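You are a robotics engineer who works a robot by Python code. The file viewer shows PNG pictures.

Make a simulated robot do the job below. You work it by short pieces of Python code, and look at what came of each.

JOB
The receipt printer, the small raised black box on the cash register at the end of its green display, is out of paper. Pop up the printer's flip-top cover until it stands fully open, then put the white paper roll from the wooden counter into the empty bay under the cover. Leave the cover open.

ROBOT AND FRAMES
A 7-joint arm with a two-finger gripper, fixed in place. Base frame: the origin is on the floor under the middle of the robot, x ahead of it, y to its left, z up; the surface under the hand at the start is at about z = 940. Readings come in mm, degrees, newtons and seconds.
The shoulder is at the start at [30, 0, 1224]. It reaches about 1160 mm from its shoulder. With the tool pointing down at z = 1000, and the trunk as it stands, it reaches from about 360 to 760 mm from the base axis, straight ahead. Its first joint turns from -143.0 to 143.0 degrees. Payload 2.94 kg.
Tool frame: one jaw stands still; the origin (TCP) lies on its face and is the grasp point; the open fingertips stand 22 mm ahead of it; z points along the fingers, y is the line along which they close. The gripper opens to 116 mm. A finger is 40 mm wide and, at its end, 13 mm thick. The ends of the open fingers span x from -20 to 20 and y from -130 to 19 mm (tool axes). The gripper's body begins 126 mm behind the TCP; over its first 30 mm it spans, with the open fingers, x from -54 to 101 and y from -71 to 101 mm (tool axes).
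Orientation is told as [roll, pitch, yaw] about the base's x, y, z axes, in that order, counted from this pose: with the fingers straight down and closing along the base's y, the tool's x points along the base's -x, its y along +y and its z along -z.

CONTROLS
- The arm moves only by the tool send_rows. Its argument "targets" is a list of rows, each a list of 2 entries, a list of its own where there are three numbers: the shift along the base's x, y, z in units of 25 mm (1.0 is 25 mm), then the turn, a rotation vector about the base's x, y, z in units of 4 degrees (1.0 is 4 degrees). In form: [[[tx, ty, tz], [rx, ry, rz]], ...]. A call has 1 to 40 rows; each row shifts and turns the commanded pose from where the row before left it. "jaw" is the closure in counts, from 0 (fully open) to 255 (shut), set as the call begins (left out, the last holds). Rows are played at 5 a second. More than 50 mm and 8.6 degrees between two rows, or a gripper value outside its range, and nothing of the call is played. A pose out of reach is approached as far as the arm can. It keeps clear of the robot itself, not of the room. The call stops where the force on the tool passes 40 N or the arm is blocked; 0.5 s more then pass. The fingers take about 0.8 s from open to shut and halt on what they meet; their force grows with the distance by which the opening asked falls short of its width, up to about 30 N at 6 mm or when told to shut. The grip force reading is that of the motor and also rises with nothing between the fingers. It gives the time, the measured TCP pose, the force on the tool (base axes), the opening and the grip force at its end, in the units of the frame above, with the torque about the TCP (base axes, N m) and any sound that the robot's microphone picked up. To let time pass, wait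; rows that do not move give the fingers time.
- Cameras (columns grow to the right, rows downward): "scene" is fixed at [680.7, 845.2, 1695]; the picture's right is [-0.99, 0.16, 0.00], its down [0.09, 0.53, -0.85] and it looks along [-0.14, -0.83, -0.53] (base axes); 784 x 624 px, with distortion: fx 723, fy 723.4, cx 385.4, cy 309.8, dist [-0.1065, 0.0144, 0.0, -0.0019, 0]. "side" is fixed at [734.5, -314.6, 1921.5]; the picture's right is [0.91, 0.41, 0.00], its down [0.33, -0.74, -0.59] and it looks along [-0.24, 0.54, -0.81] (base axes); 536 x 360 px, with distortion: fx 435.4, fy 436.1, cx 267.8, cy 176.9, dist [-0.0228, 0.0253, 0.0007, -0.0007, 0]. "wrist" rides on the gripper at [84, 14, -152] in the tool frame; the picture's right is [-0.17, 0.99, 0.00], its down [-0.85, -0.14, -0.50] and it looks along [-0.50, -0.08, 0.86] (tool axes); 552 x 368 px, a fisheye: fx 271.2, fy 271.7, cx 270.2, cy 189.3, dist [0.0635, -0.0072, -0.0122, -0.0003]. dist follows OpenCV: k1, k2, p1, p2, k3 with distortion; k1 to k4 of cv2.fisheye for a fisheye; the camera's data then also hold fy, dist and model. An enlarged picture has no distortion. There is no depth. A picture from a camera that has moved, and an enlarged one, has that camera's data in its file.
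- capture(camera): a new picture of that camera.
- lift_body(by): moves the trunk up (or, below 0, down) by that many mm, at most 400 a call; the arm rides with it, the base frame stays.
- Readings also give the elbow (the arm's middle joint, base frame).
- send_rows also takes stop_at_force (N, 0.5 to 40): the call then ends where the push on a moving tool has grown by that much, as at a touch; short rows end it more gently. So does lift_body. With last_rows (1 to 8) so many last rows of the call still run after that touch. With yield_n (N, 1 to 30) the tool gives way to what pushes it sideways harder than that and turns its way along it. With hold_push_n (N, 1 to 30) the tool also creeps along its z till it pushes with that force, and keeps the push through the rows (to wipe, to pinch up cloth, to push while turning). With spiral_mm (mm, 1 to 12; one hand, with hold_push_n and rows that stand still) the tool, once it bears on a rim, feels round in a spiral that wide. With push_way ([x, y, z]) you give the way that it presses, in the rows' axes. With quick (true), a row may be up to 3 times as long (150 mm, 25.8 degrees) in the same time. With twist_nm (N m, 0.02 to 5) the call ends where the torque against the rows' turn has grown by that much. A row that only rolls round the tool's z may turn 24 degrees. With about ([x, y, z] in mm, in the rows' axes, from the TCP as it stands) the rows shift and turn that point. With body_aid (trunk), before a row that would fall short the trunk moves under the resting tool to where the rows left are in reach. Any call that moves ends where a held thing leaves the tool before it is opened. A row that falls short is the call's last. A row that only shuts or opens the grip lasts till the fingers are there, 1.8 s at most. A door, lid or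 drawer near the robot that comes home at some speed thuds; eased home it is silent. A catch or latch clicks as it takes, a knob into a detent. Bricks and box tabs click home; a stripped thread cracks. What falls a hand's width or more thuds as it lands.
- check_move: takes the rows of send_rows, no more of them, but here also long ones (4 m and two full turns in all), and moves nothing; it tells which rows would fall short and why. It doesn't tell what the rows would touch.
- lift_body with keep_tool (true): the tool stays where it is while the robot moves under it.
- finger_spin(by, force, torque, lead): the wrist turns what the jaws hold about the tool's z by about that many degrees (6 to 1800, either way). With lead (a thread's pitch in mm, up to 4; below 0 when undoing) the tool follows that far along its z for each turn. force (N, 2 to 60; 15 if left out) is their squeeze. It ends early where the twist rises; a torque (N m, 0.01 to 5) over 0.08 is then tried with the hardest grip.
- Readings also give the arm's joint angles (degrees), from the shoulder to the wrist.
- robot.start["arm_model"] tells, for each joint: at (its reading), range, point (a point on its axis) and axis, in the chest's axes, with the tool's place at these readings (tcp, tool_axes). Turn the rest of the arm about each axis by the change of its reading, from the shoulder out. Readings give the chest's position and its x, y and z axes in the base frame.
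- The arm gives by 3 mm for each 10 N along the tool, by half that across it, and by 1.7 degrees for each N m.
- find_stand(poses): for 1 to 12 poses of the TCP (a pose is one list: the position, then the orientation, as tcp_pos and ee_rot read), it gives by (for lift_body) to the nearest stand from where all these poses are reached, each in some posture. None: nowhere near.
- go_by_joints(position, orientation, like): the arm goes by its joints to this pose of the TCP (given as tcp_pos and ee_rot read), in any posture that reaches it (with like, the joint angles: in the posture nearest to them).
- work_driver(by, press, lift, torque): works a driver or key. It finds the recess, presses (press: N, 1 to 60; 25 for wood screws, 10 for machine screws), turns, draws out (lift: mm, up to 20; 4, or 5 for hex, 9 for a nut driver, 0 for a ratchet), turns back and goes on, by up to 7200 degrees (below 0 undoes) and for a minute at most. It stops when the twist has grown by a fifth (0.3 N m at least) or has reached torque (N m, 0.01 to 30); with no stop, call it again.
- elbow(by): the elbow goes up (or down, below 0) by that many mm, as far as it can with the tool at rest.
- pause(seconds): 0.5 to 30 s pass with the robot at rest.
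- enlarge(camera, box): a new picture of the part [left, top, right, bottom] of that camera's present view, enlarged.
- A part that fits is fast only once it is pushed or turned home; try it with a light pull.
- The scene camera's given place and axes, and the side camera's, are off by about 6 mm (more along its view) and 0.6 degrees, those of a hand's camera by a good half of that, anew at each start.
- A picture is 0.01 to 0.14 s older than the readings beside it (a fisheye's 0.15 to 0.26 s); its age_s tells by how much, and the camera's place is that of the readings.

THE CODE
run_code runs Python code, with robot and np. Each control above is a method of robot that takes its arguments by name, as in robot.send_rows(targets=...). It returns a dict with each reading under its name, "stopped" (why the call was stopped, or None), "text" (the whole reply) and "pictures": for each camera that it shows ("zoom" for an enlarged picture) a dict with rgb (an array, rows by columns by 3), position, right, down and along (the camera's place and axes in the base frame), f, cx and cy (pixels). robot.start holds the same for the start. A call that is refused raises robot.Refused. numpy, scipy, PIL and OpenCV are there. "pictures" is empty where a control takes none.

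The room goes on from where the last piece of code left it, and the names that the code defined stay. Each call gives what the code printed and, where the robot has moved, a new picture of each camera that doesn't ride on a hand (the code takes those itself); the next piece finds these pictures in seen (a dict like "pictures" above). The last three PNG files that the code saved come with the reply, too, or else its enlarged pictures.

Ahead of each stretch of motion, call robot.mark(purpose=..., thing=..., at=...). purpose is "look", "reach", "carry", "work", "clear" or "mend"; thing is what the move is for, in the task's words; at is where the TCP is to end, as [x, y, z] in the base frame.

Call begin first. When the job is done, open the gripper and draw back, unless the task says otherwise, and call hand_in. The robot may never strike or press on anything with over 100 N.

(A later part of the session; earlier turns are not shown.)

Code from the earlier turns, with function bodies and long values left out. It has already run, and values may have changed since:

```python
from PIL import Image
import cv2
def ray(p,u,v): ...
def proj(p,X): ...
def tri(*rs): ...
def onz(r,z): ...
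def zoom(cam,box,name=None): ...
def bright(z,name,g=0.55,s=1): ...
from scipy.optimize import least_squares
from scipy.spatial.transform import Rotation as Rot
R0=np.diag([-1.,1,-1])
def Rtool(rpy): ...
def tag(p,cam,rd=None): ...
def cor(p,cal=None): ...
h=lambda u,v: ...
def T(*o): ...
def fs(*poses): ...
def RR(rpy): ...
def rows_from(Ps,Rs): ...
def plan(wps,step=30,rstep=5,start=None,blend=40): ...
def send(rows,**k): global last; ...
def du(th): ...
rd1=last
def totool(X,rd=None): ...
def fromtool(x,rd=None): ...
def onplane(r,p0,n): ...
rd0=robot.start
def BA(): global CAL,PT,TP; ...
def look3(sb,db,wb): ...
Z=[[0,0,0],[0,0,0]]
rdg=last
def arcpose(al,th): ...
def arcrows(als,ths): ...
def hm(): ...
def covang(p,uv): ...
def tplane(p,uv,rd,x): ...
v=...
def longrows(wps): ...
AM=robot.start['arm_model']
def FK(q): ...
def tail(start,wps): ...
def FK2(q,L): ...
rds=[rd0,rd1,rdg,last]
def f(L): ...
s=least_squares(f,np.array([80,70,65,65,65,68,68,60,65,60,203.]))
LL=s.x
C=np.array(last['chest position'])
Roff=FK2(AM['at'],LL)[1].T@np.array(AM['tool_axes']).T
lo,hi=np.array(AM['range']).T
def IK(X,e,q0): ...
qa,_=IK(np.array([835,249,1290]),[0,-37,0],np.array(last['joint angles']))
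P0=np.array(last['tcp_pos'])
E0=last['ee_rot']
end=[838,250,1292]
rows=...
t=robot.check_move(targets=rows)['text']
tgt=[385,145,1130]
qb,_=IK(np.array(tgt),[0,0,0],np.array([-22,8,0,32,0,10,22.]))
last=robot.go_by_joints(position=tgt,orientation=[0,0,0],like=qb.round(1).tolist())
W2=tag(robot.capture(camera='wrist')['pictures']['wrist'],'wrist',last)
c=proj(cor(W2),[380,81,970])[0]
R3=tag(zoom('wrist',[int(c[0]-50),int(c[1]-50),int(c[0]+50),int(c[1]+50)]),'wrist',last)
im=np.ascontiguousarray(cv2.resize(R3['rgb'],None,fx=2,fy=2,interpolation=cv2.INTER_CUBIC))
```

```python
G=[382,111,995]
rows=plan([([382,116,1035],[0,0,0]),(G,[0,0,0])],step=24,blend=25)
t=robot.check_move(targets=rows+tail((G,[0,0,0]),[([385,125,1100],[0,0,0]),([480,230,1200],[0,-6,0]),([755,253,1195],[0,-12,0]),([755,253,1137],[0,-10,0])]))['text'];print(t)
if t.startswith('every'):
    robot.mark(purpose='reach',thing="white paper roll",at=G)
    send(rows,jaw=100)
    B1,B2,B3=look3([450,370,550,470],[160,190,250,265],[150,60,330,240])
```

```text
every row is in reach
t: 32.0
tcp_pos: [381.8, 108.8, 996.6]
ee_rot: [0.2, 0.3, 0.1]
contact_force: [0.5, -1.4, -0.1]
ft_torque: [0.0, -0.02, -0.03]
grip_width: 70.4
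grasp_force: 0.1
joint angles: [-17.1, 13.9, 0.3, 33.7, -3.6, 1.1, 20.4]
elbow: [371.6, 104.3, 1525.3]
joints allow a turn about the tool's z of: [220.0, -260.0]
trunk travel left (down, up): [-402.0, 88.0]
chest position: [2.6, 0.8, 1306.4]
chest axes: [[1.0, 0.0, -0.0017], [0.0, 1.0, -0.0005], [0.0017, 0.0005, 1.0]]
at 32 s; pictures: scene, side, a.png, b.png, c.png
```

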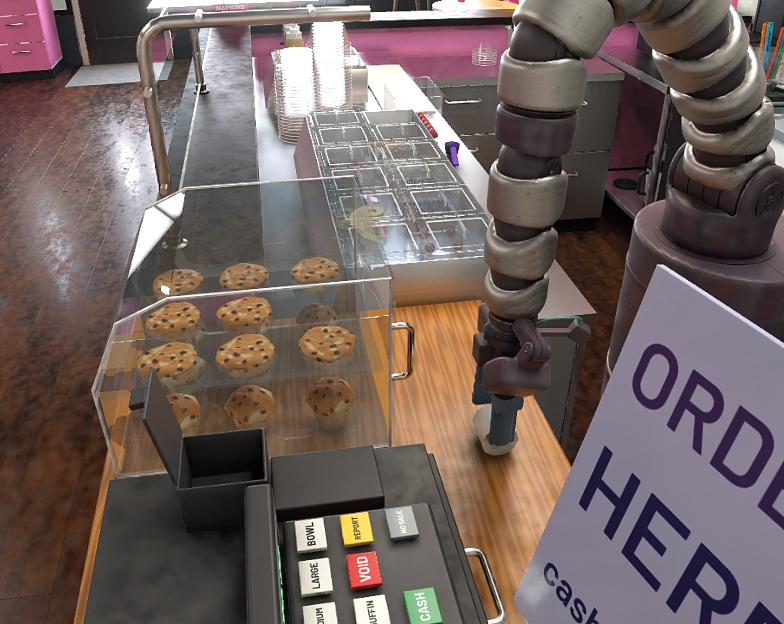

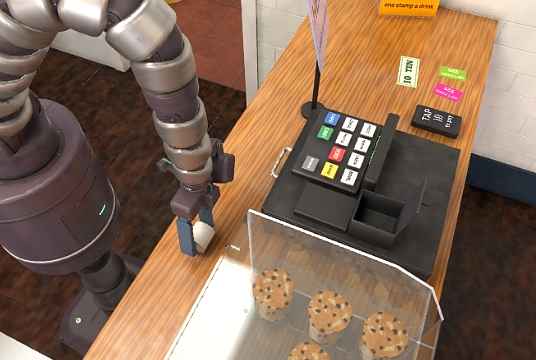

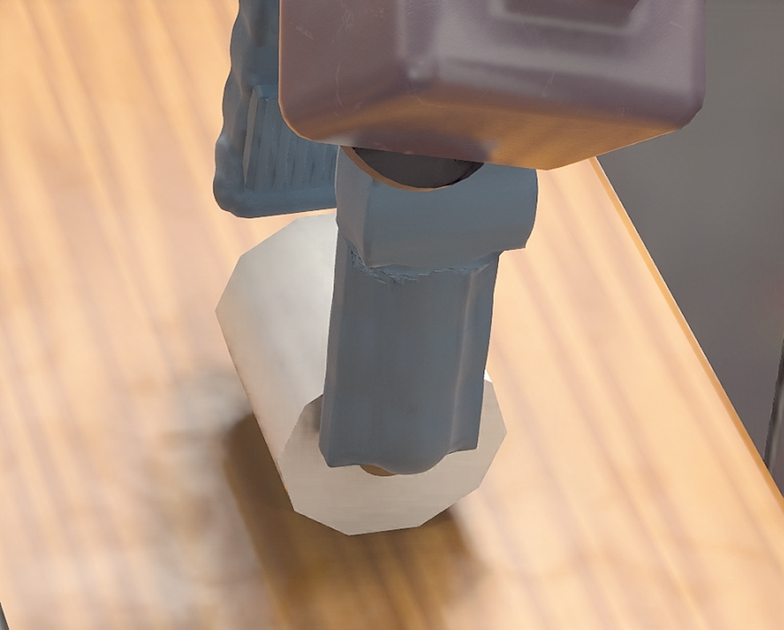

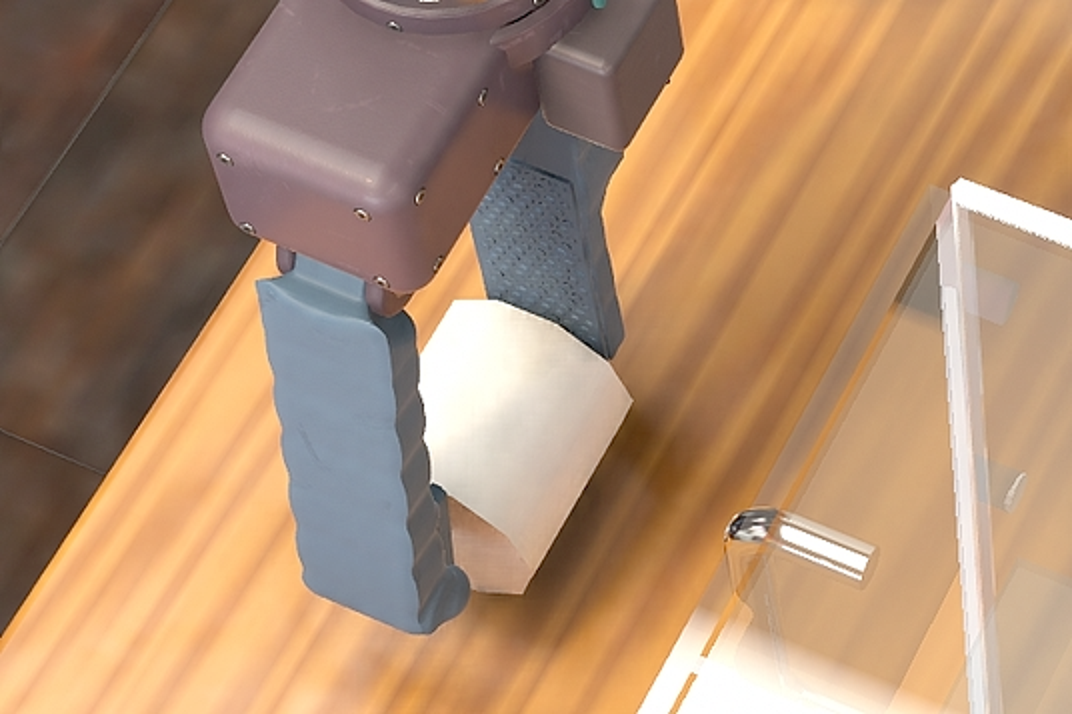

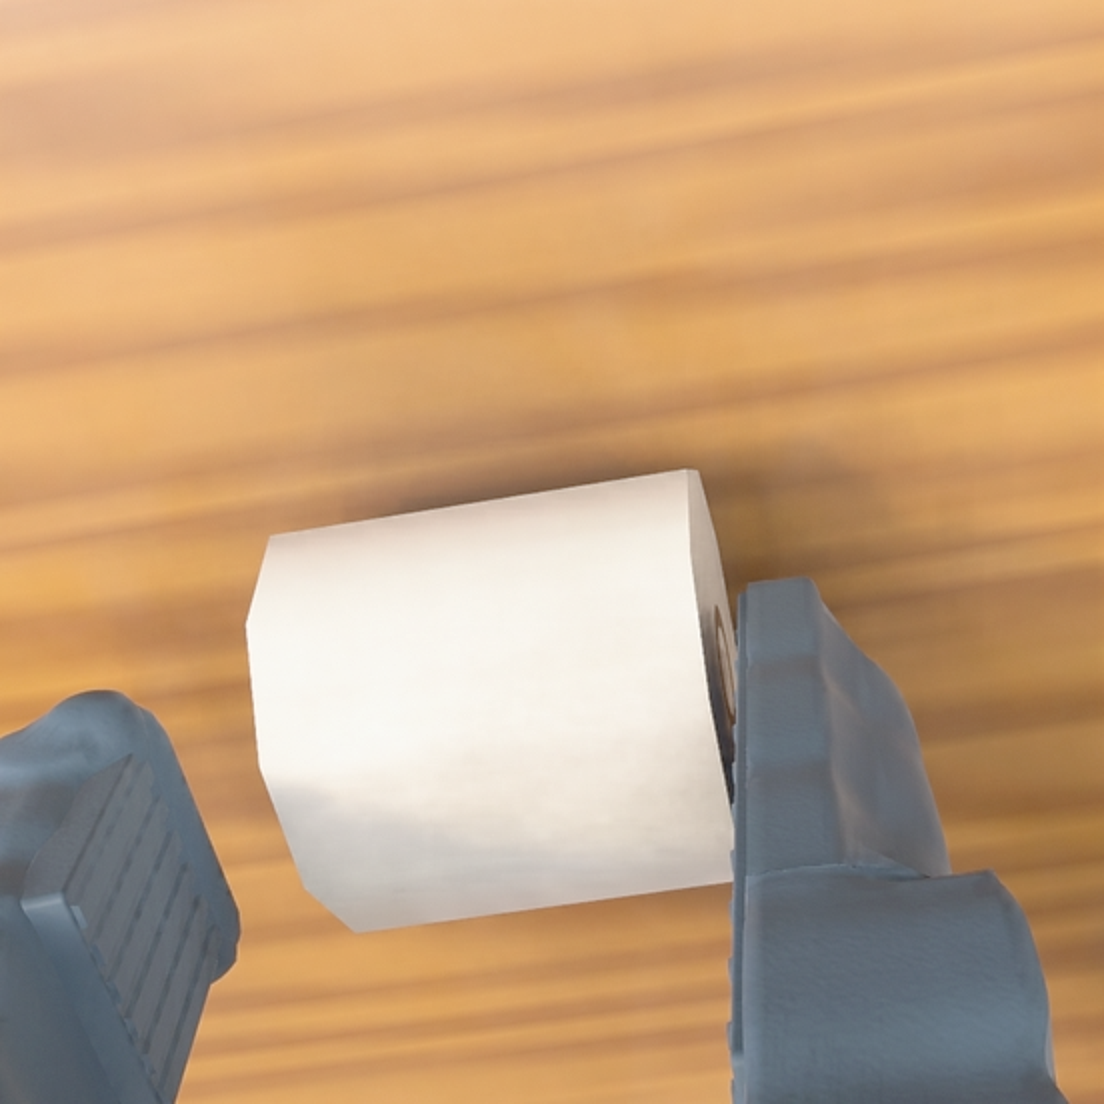

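```python
send([[[0,0,-3/25],[0,0,0]],Z,Z,Z],jaw=153)
B1,B2,B3=look3([450,370,550,470],[160,190,250,265],[150,60,330,240])
```

```text
t: 33.1
tcp_pos: [381.3, 111.1, 993.6]
ee_rot: [0.0, -0.2, 0.0]
contact_force: [-0.9, -0.9, 1.0]
mean force: [-0.17, -0.33, 1.06]
ft_torque: [-0.01, -0.05, 0.04]
grip_width: 53.1
grasp_force: 29.3
joint angles: [-17.5, 14.1, 0.0, 33.8, -3.3, 0.8, 20.8]
elbow: [371.5, 107.0, 1524.1]
joints allow a turn about the tool's z of: [320.0, -260.0]
trunk travel left (down, up): [-402.0, 88.0]
chest position: [2.4, 0.7, 1306.4]
chest axes: [[1.0, 0.0, -0.0015], [0.0, 1.0, -0.0004], [0.0015, 0.0004, 1.0]]
at 33 s; pictures: scene, side, a.png, b.png, c.png
```

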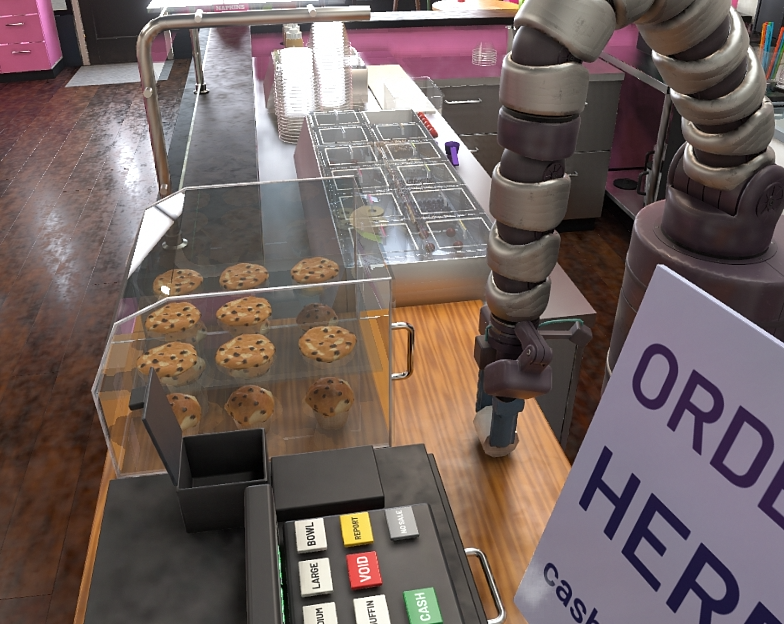

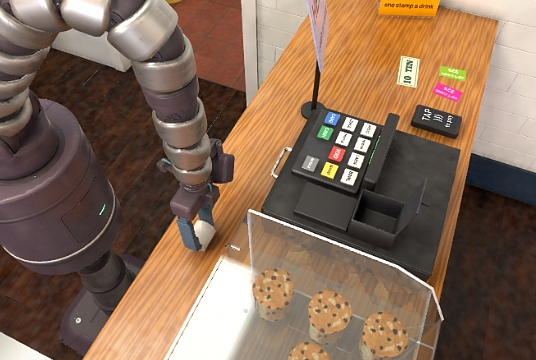

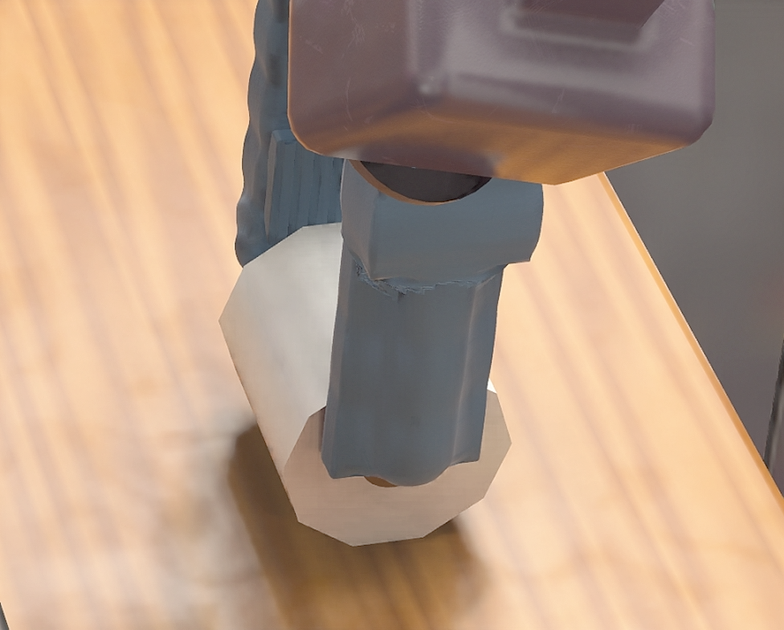

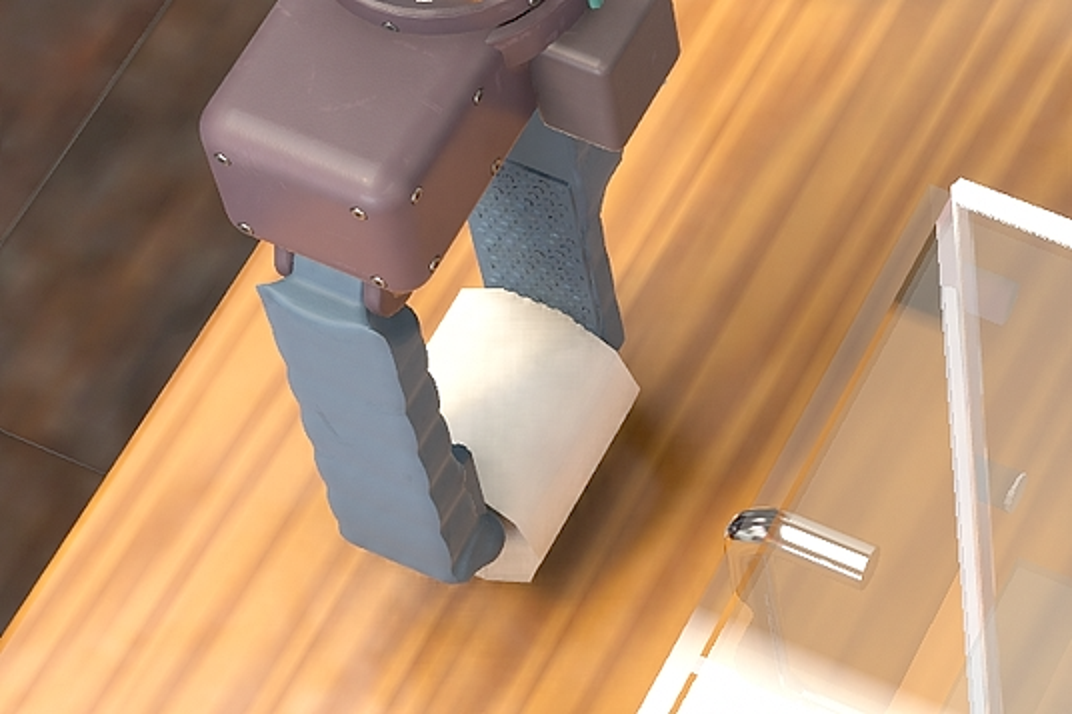

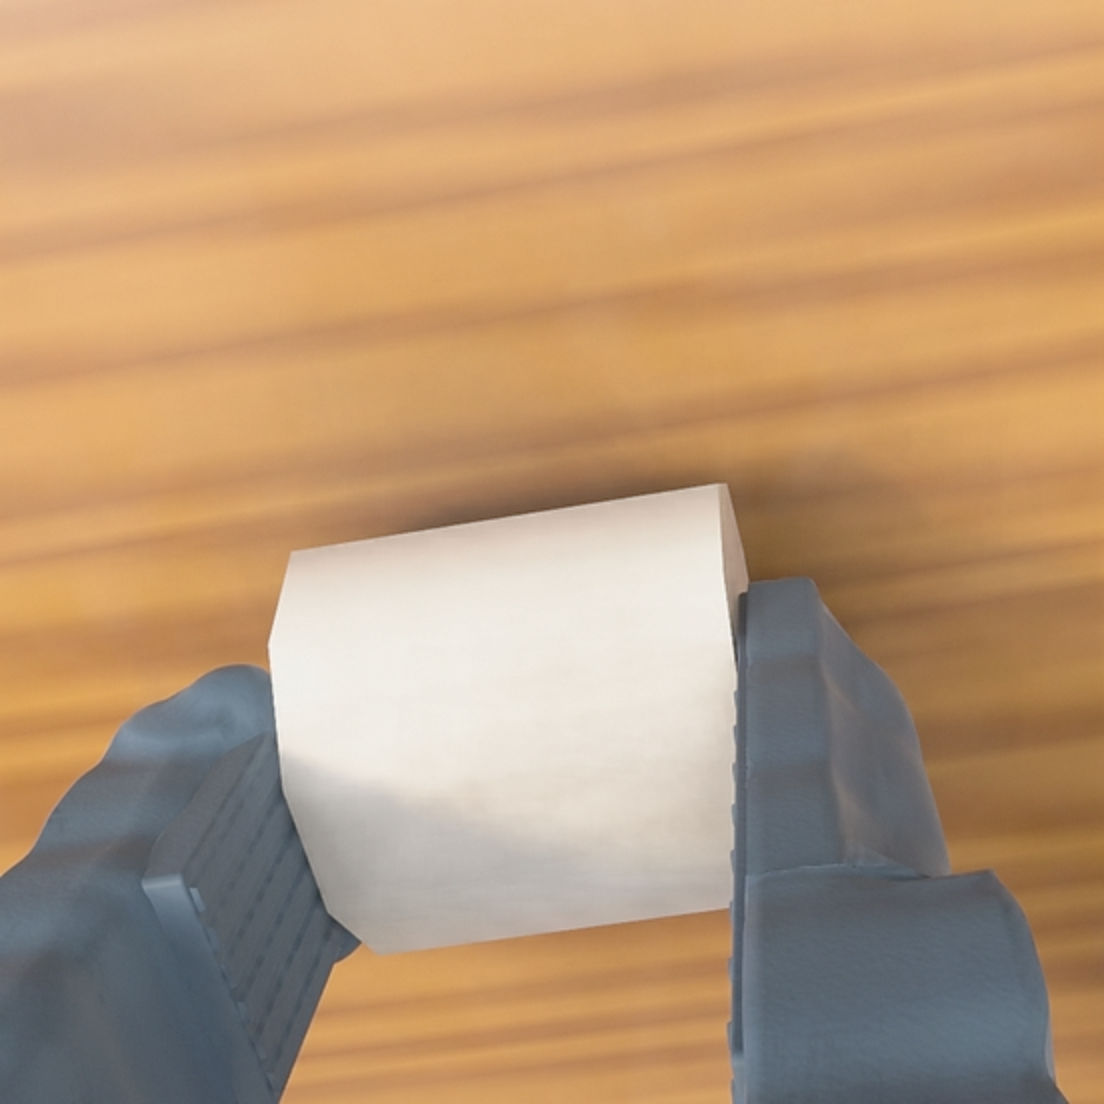

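```python
end=[753,254,1186]
rows=plan([([383,125,1085],[0,0,0]),([470,245,1205],[0,-6,0]),([730,254,1205],[0,-12,0]),(end,[0,-12,0])],step=32,blend=60)
t=robot.check_move(targets=rows+tail((end,[0,-12,0]),[([753,254,1137],[0,-10,0])]))['text'];print(len(rows),t)
if t.startswith('every'):
    robot.mark(purpose='carry',thing="white paper roll",at=end)
    send(rows)
    B1,B2,B3=look3([130,340,310,520],[320,140,440,250],[130,30,360,260])
```

```text
20 every row is in reach
t: 38.1
tcp_pos: [755.4, 255.3, 1183.3]
ee_rot: [0.0, -11.6, 0.1]
contact_force: [0.0, 0.2, -0.5]
ft_torque: [0.04, 0.0, 0.03]
grip_width: 53.1
grasp_force: 30.1
joint angles: [-18.6, 25.1, -1.8, 1.9, -3.4, 28.8, 21.9]
elbow: [480.0, 170.0, 1503.9]
joints allow a turn about the tool's z of: [150.0, -200.0]
trunk travel left (down, up): [-402.0, 88.0]
chest position: [1.9, 1.0, 1308.3]
chest axes: [[1.0, 0.0, -0.0025], [0.0, 1.0, -0.0011], [0.0025, 0.0011, 1.0]]
at 38 s; pictures: scene, side, a.png, b.png, c.png
```

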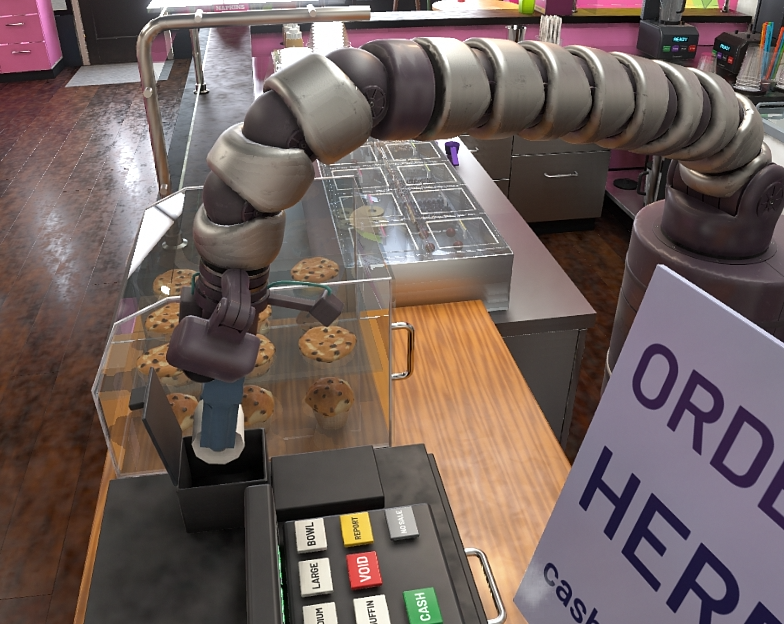

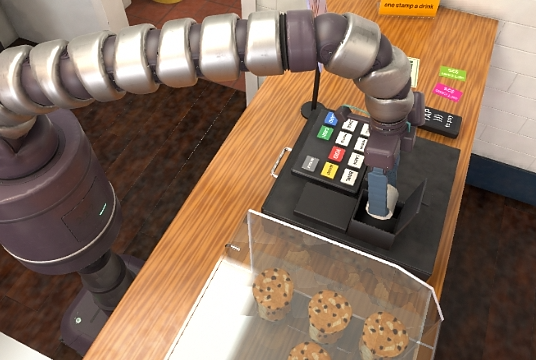

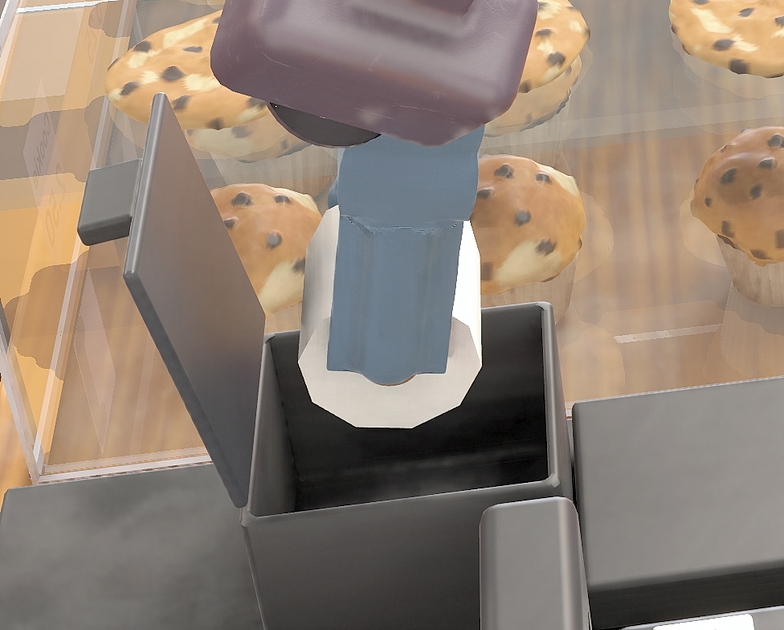

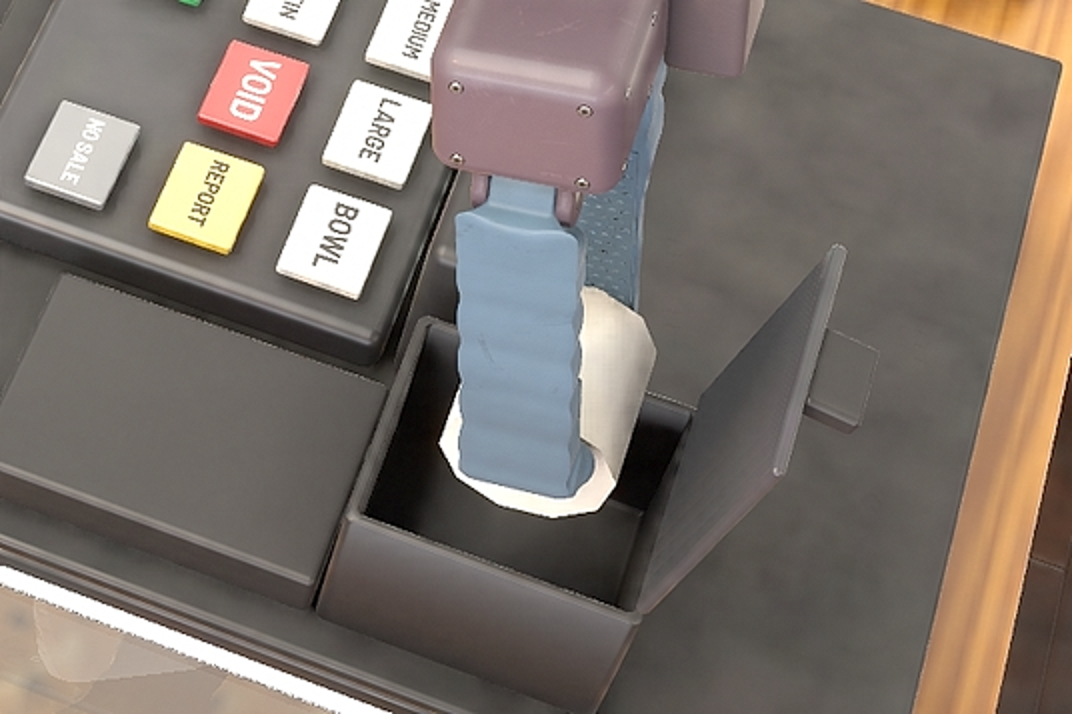

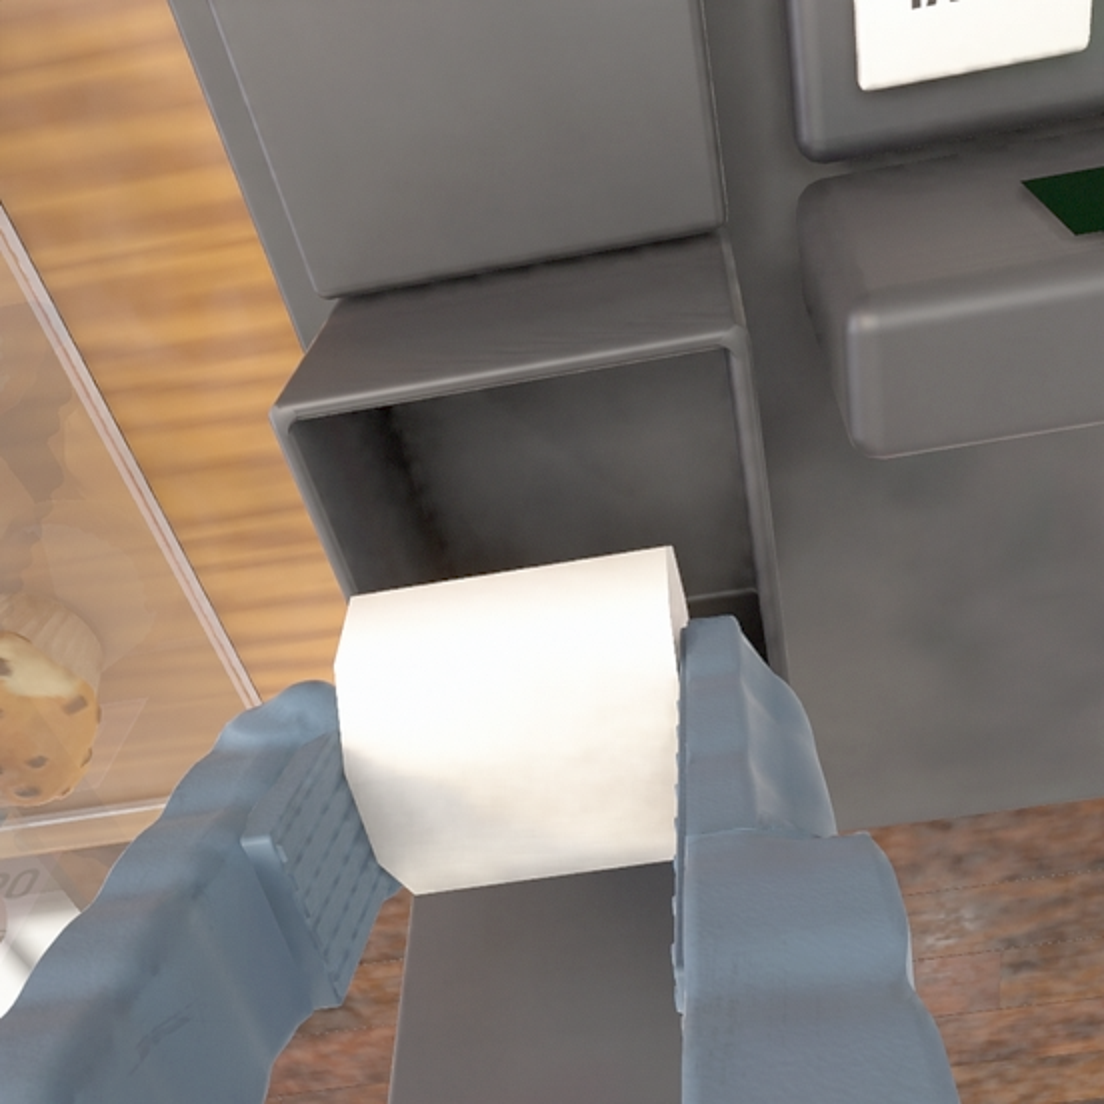

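```python
print(onz(ray(cor(B3),*h(293,420)),1117.3),onz(ray(cor(B3),*h(728,349)),1117.3))
end=[754,252,1138]
for th in (8,9,10):
    rows=plan([(end,[0,-th,0])],step=8)
    t=robot.check_move(targets=rows)['text'];print(th,len(rows),t)
    if t.startswith('every') and th>=9: break
robot.mark(purpose='carry',thing="white paper roll",at=end)
send(rows+[Z],stop_at_force=4)
B1,B2,B3=look3([130,360,310,520],[330,160,430,250],[130,30,360,260])
```

```text
[ 714.1  190.2 1117.3] [ 714.9  269.9 1117.3]
8 8 every row is in reach
9 8 every row is in reach
t: 40.7
tcp_pos: [752.0, 251.5, 1138.9]
ee_rot: [0.3, -9.2, 0.2]
contact_force: [-0.3, 0.9, -0.4]
ft_torque: [0.07, 0.01, -0.01]
grip_width: 53.1
grasp_force: 29.2
joint angles: [-18.0, 26.4, -1.6, 1.7, -2.4, 28.4, 21.2]
elbow: [488.7, 166.9, 1473.5]
joints allow a turn about the tool's z of: [150.0, -190.0]
trunk travel left (down, up): [-402.0, 88.0]
chest position: [1.9, 0.9, 1308.3]
chest axes: [[1.0, 0.0, -0.0025], [0.0, 1.0, -0.001], [0.0025, 0.001, 1.0]]
at 41 s; pictures: scene, side, a.png, b.png, c.png
```

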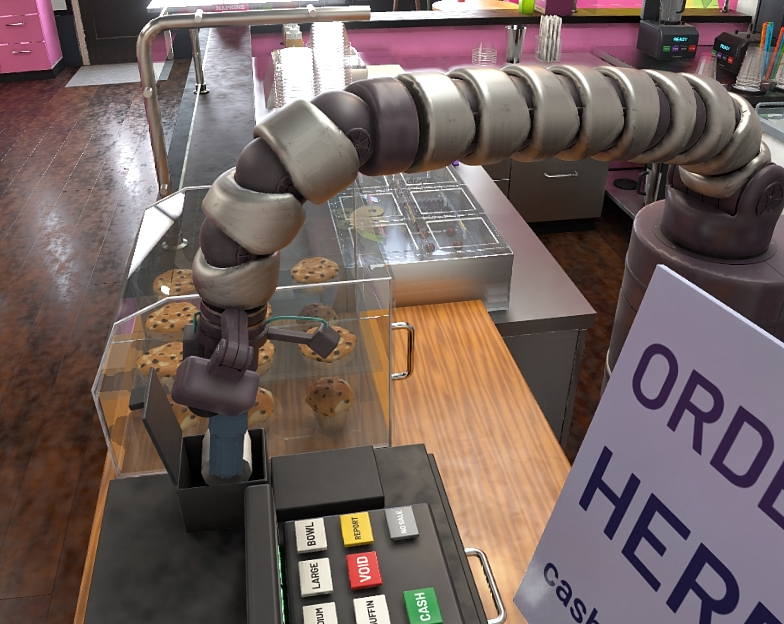

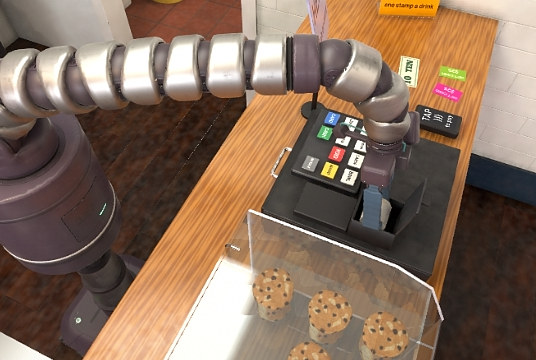

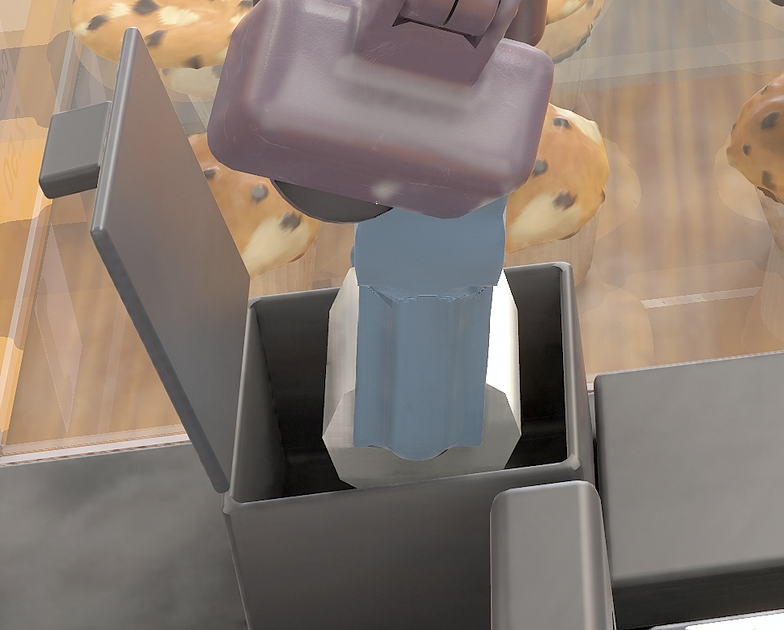

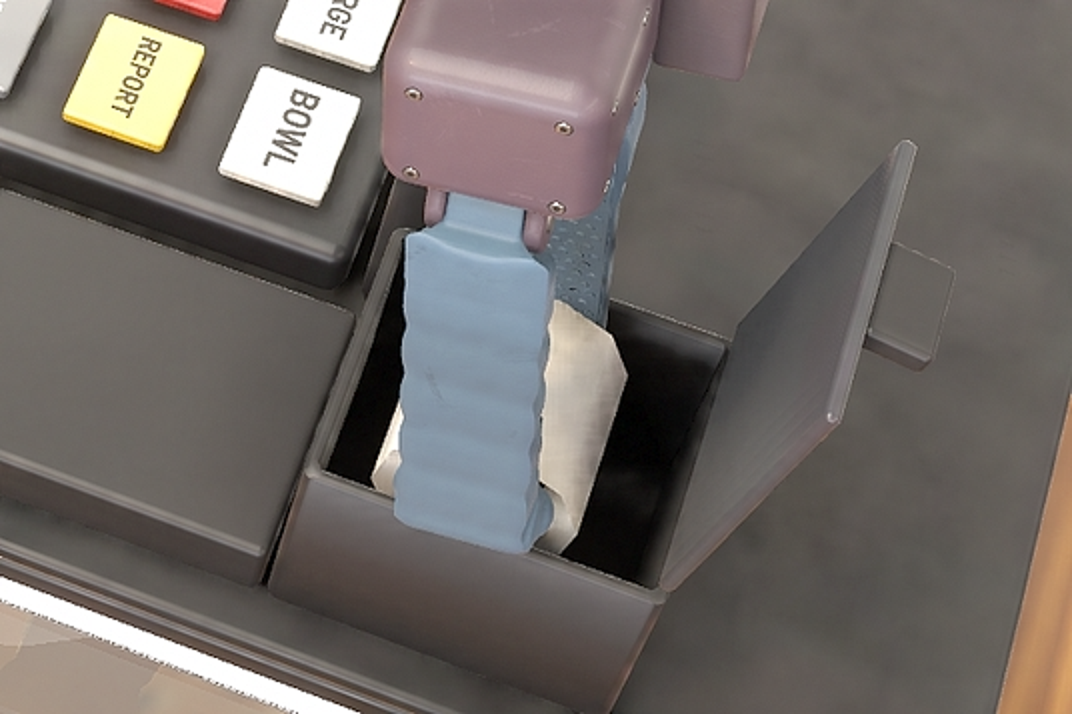

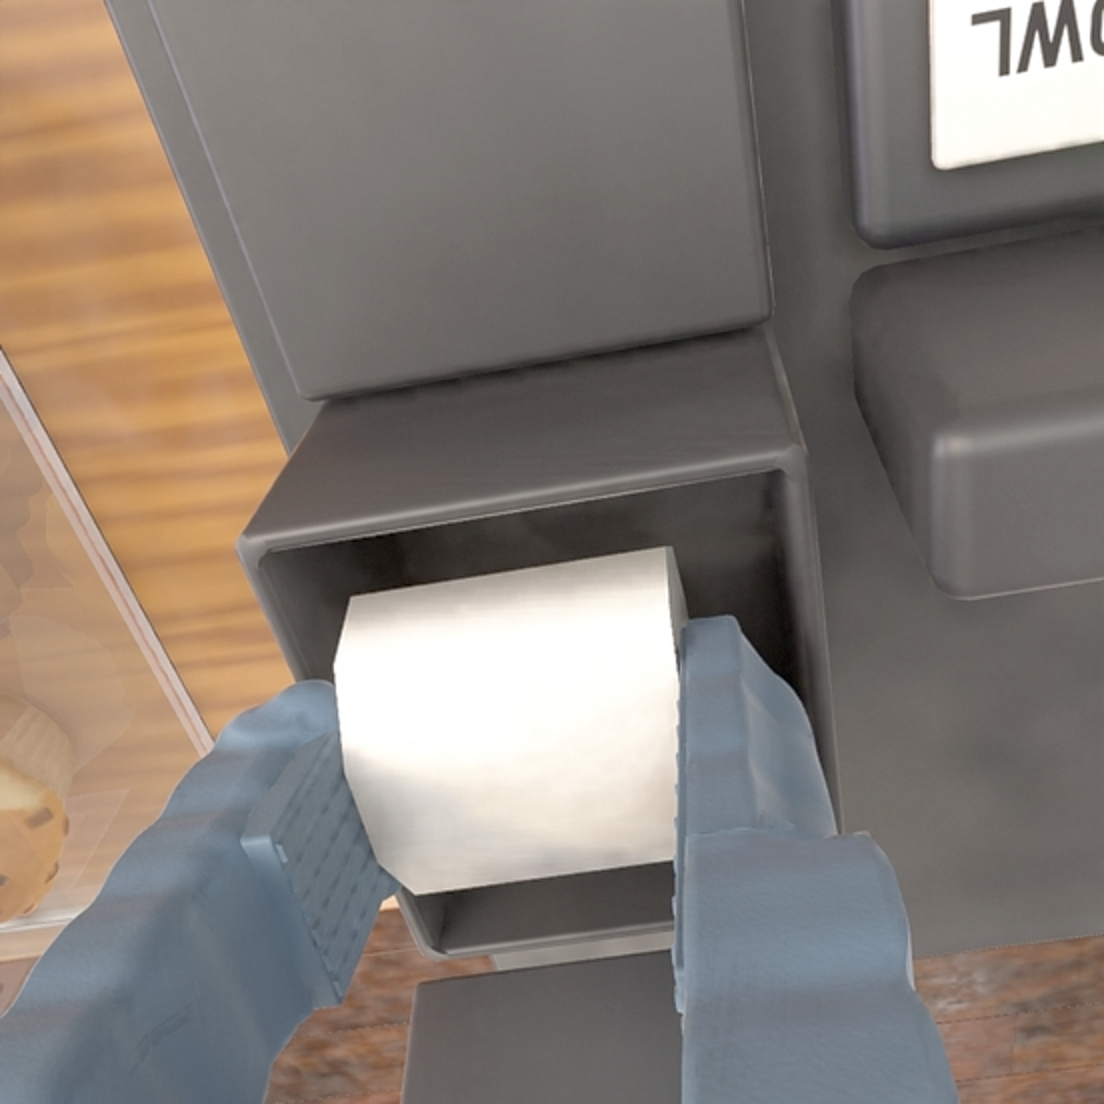

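```python
end=[640,250,1290]
rows=[Z,Z,Z]+plan([([745,252,1205],[0,-12,0]),(end,[0,-12,0])],step=26,blend=35)
t=robot.check_move(targets=rows)['text'];print(t)
if t.startswith('every'):
    robot.mark(purpose='clear',thing="white paper roll",at=end)
    send(rows,jaw=112)
    B1,B2,B3=look3([110,350,310,540],[330,160,450,255],[150,90,380,330])
```

```text
every row is in reach
t: 44.2
tcp_pos: [640.0, 249.6, 1290.0]
ee_rot: [-0.2, -12.0, 0.1]
contact_force: [0.3, 0.1, 0.4]
ft_torque: [0.02, -0.04, -0.02]
grip_width: 64.9
grasp_force: 0.2
joint angles: [-19.9, 14.4, -3.6, 13.1, 0.0, 24.3, 25.3]
elbow: [369.6, 162.4, 1652.0]
joints allow a turn about the tool's z of: [140.0, -200.0]
trunk travel left (down, up): [-402.0, 88.0]
chest position: [2.6, 1.5, 1308.3]
chest axes: [[1.0, 0.0, -0.002], [0.0, 1.0, -0.001], [0.002, 0.001, 1.0]]
at 44 s; pictures: scene, side, a.png, b.png, c.png
```

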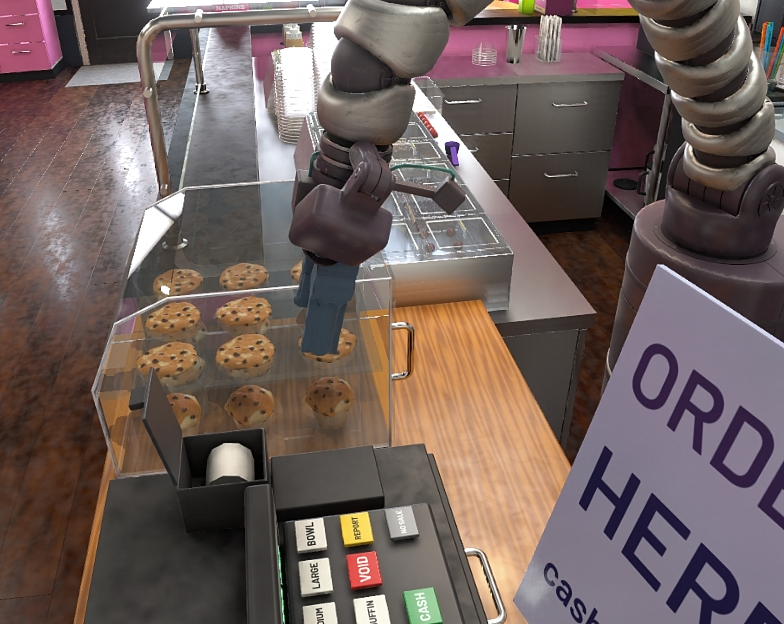

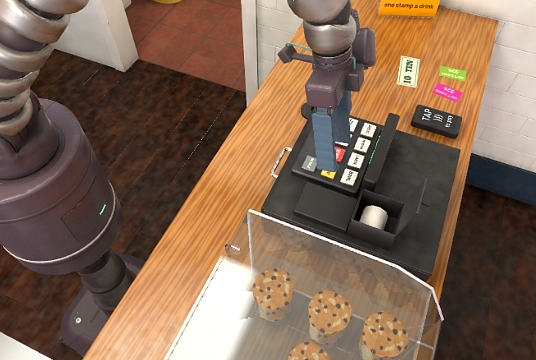

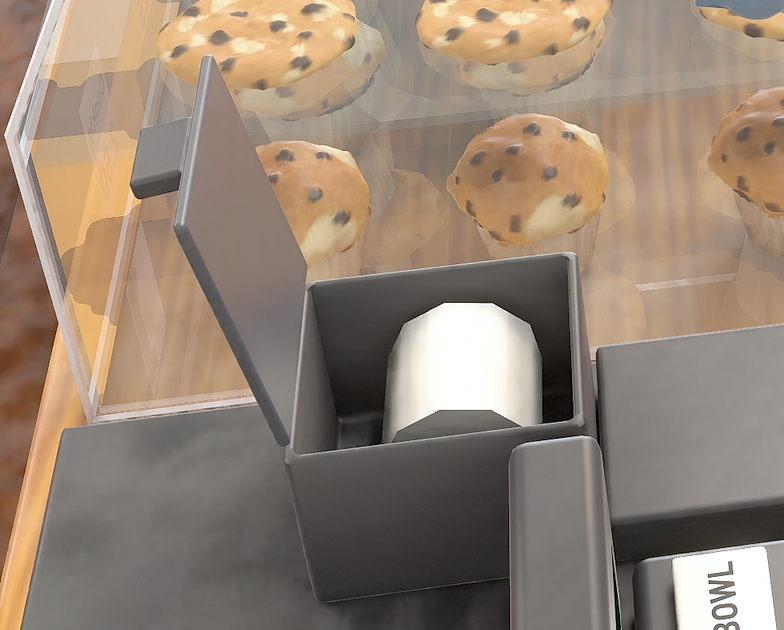

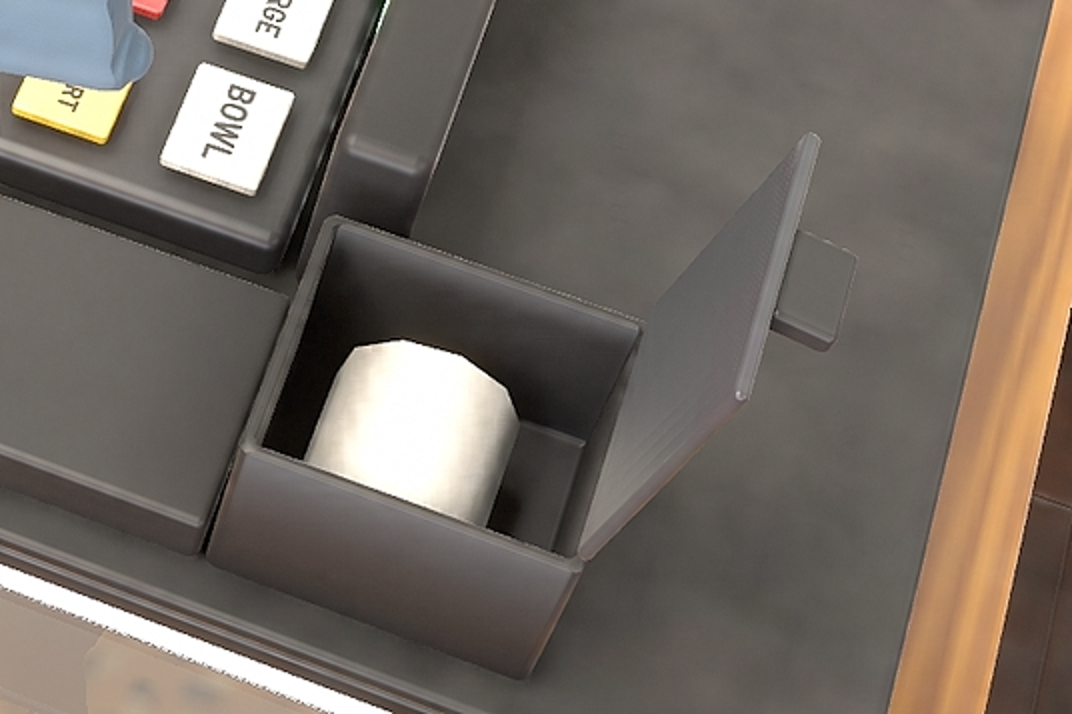

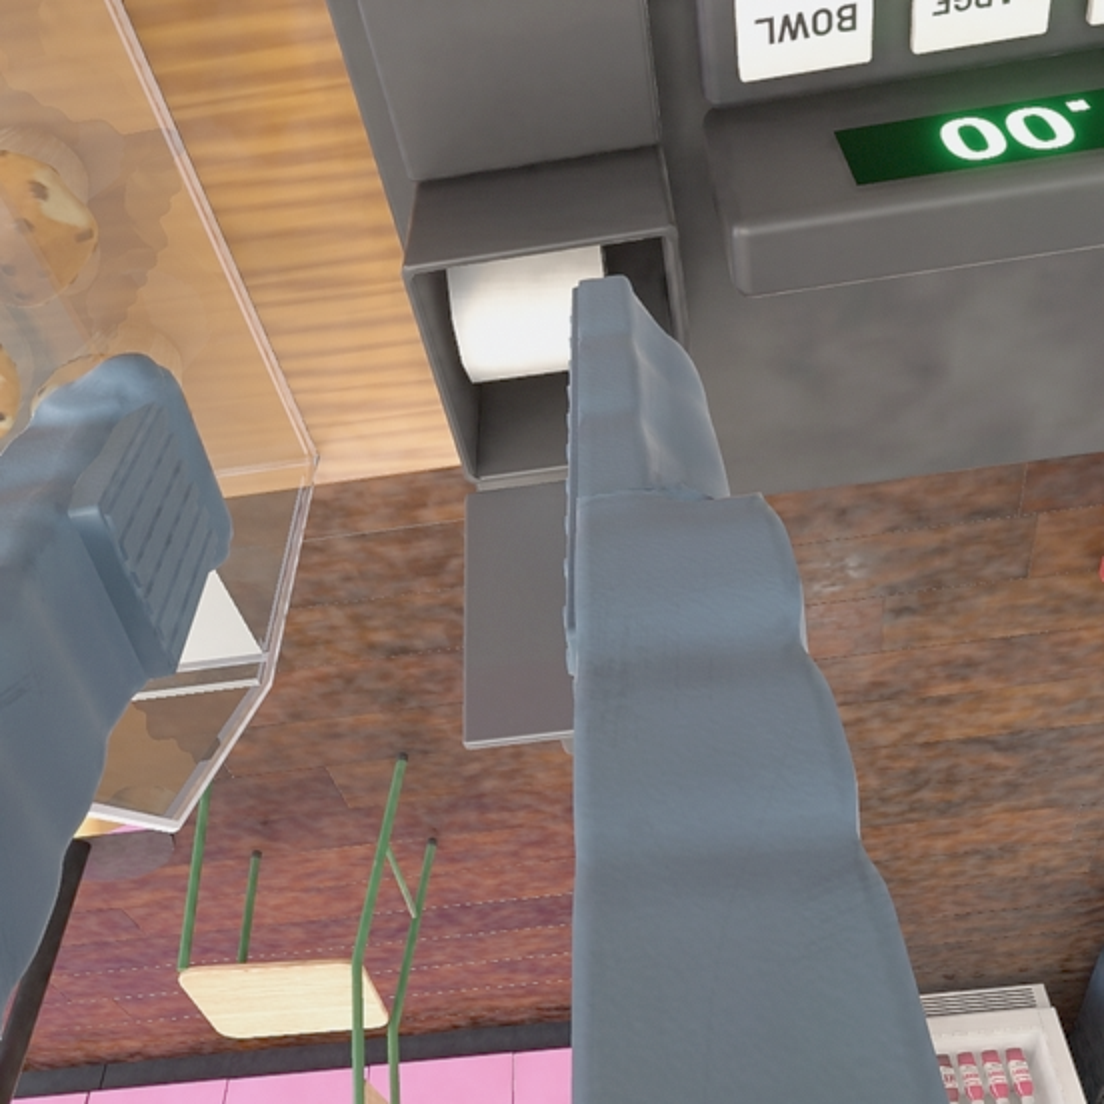

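```python
print('cover',covang(B1,(179,227)))
print('roll top',T((B1,(440,410)),(B2,h(460,354))),T((B1,(491,409)),(B2,h(402,339))))
```

```text
cover (array([ 824.2,  273. , 1220. ]), np.float64(100.15649504188329))
roll top (array([ 759.3,  248.9, 1106.6]), [0.3, 0.3]) (array([ 742.2,  248.9, 1104. ]), [0.3, 0.3])
at 44 s; pictures: none, as the robot has not moved
```

Request:
hand_in()

```text
Handed in.
```

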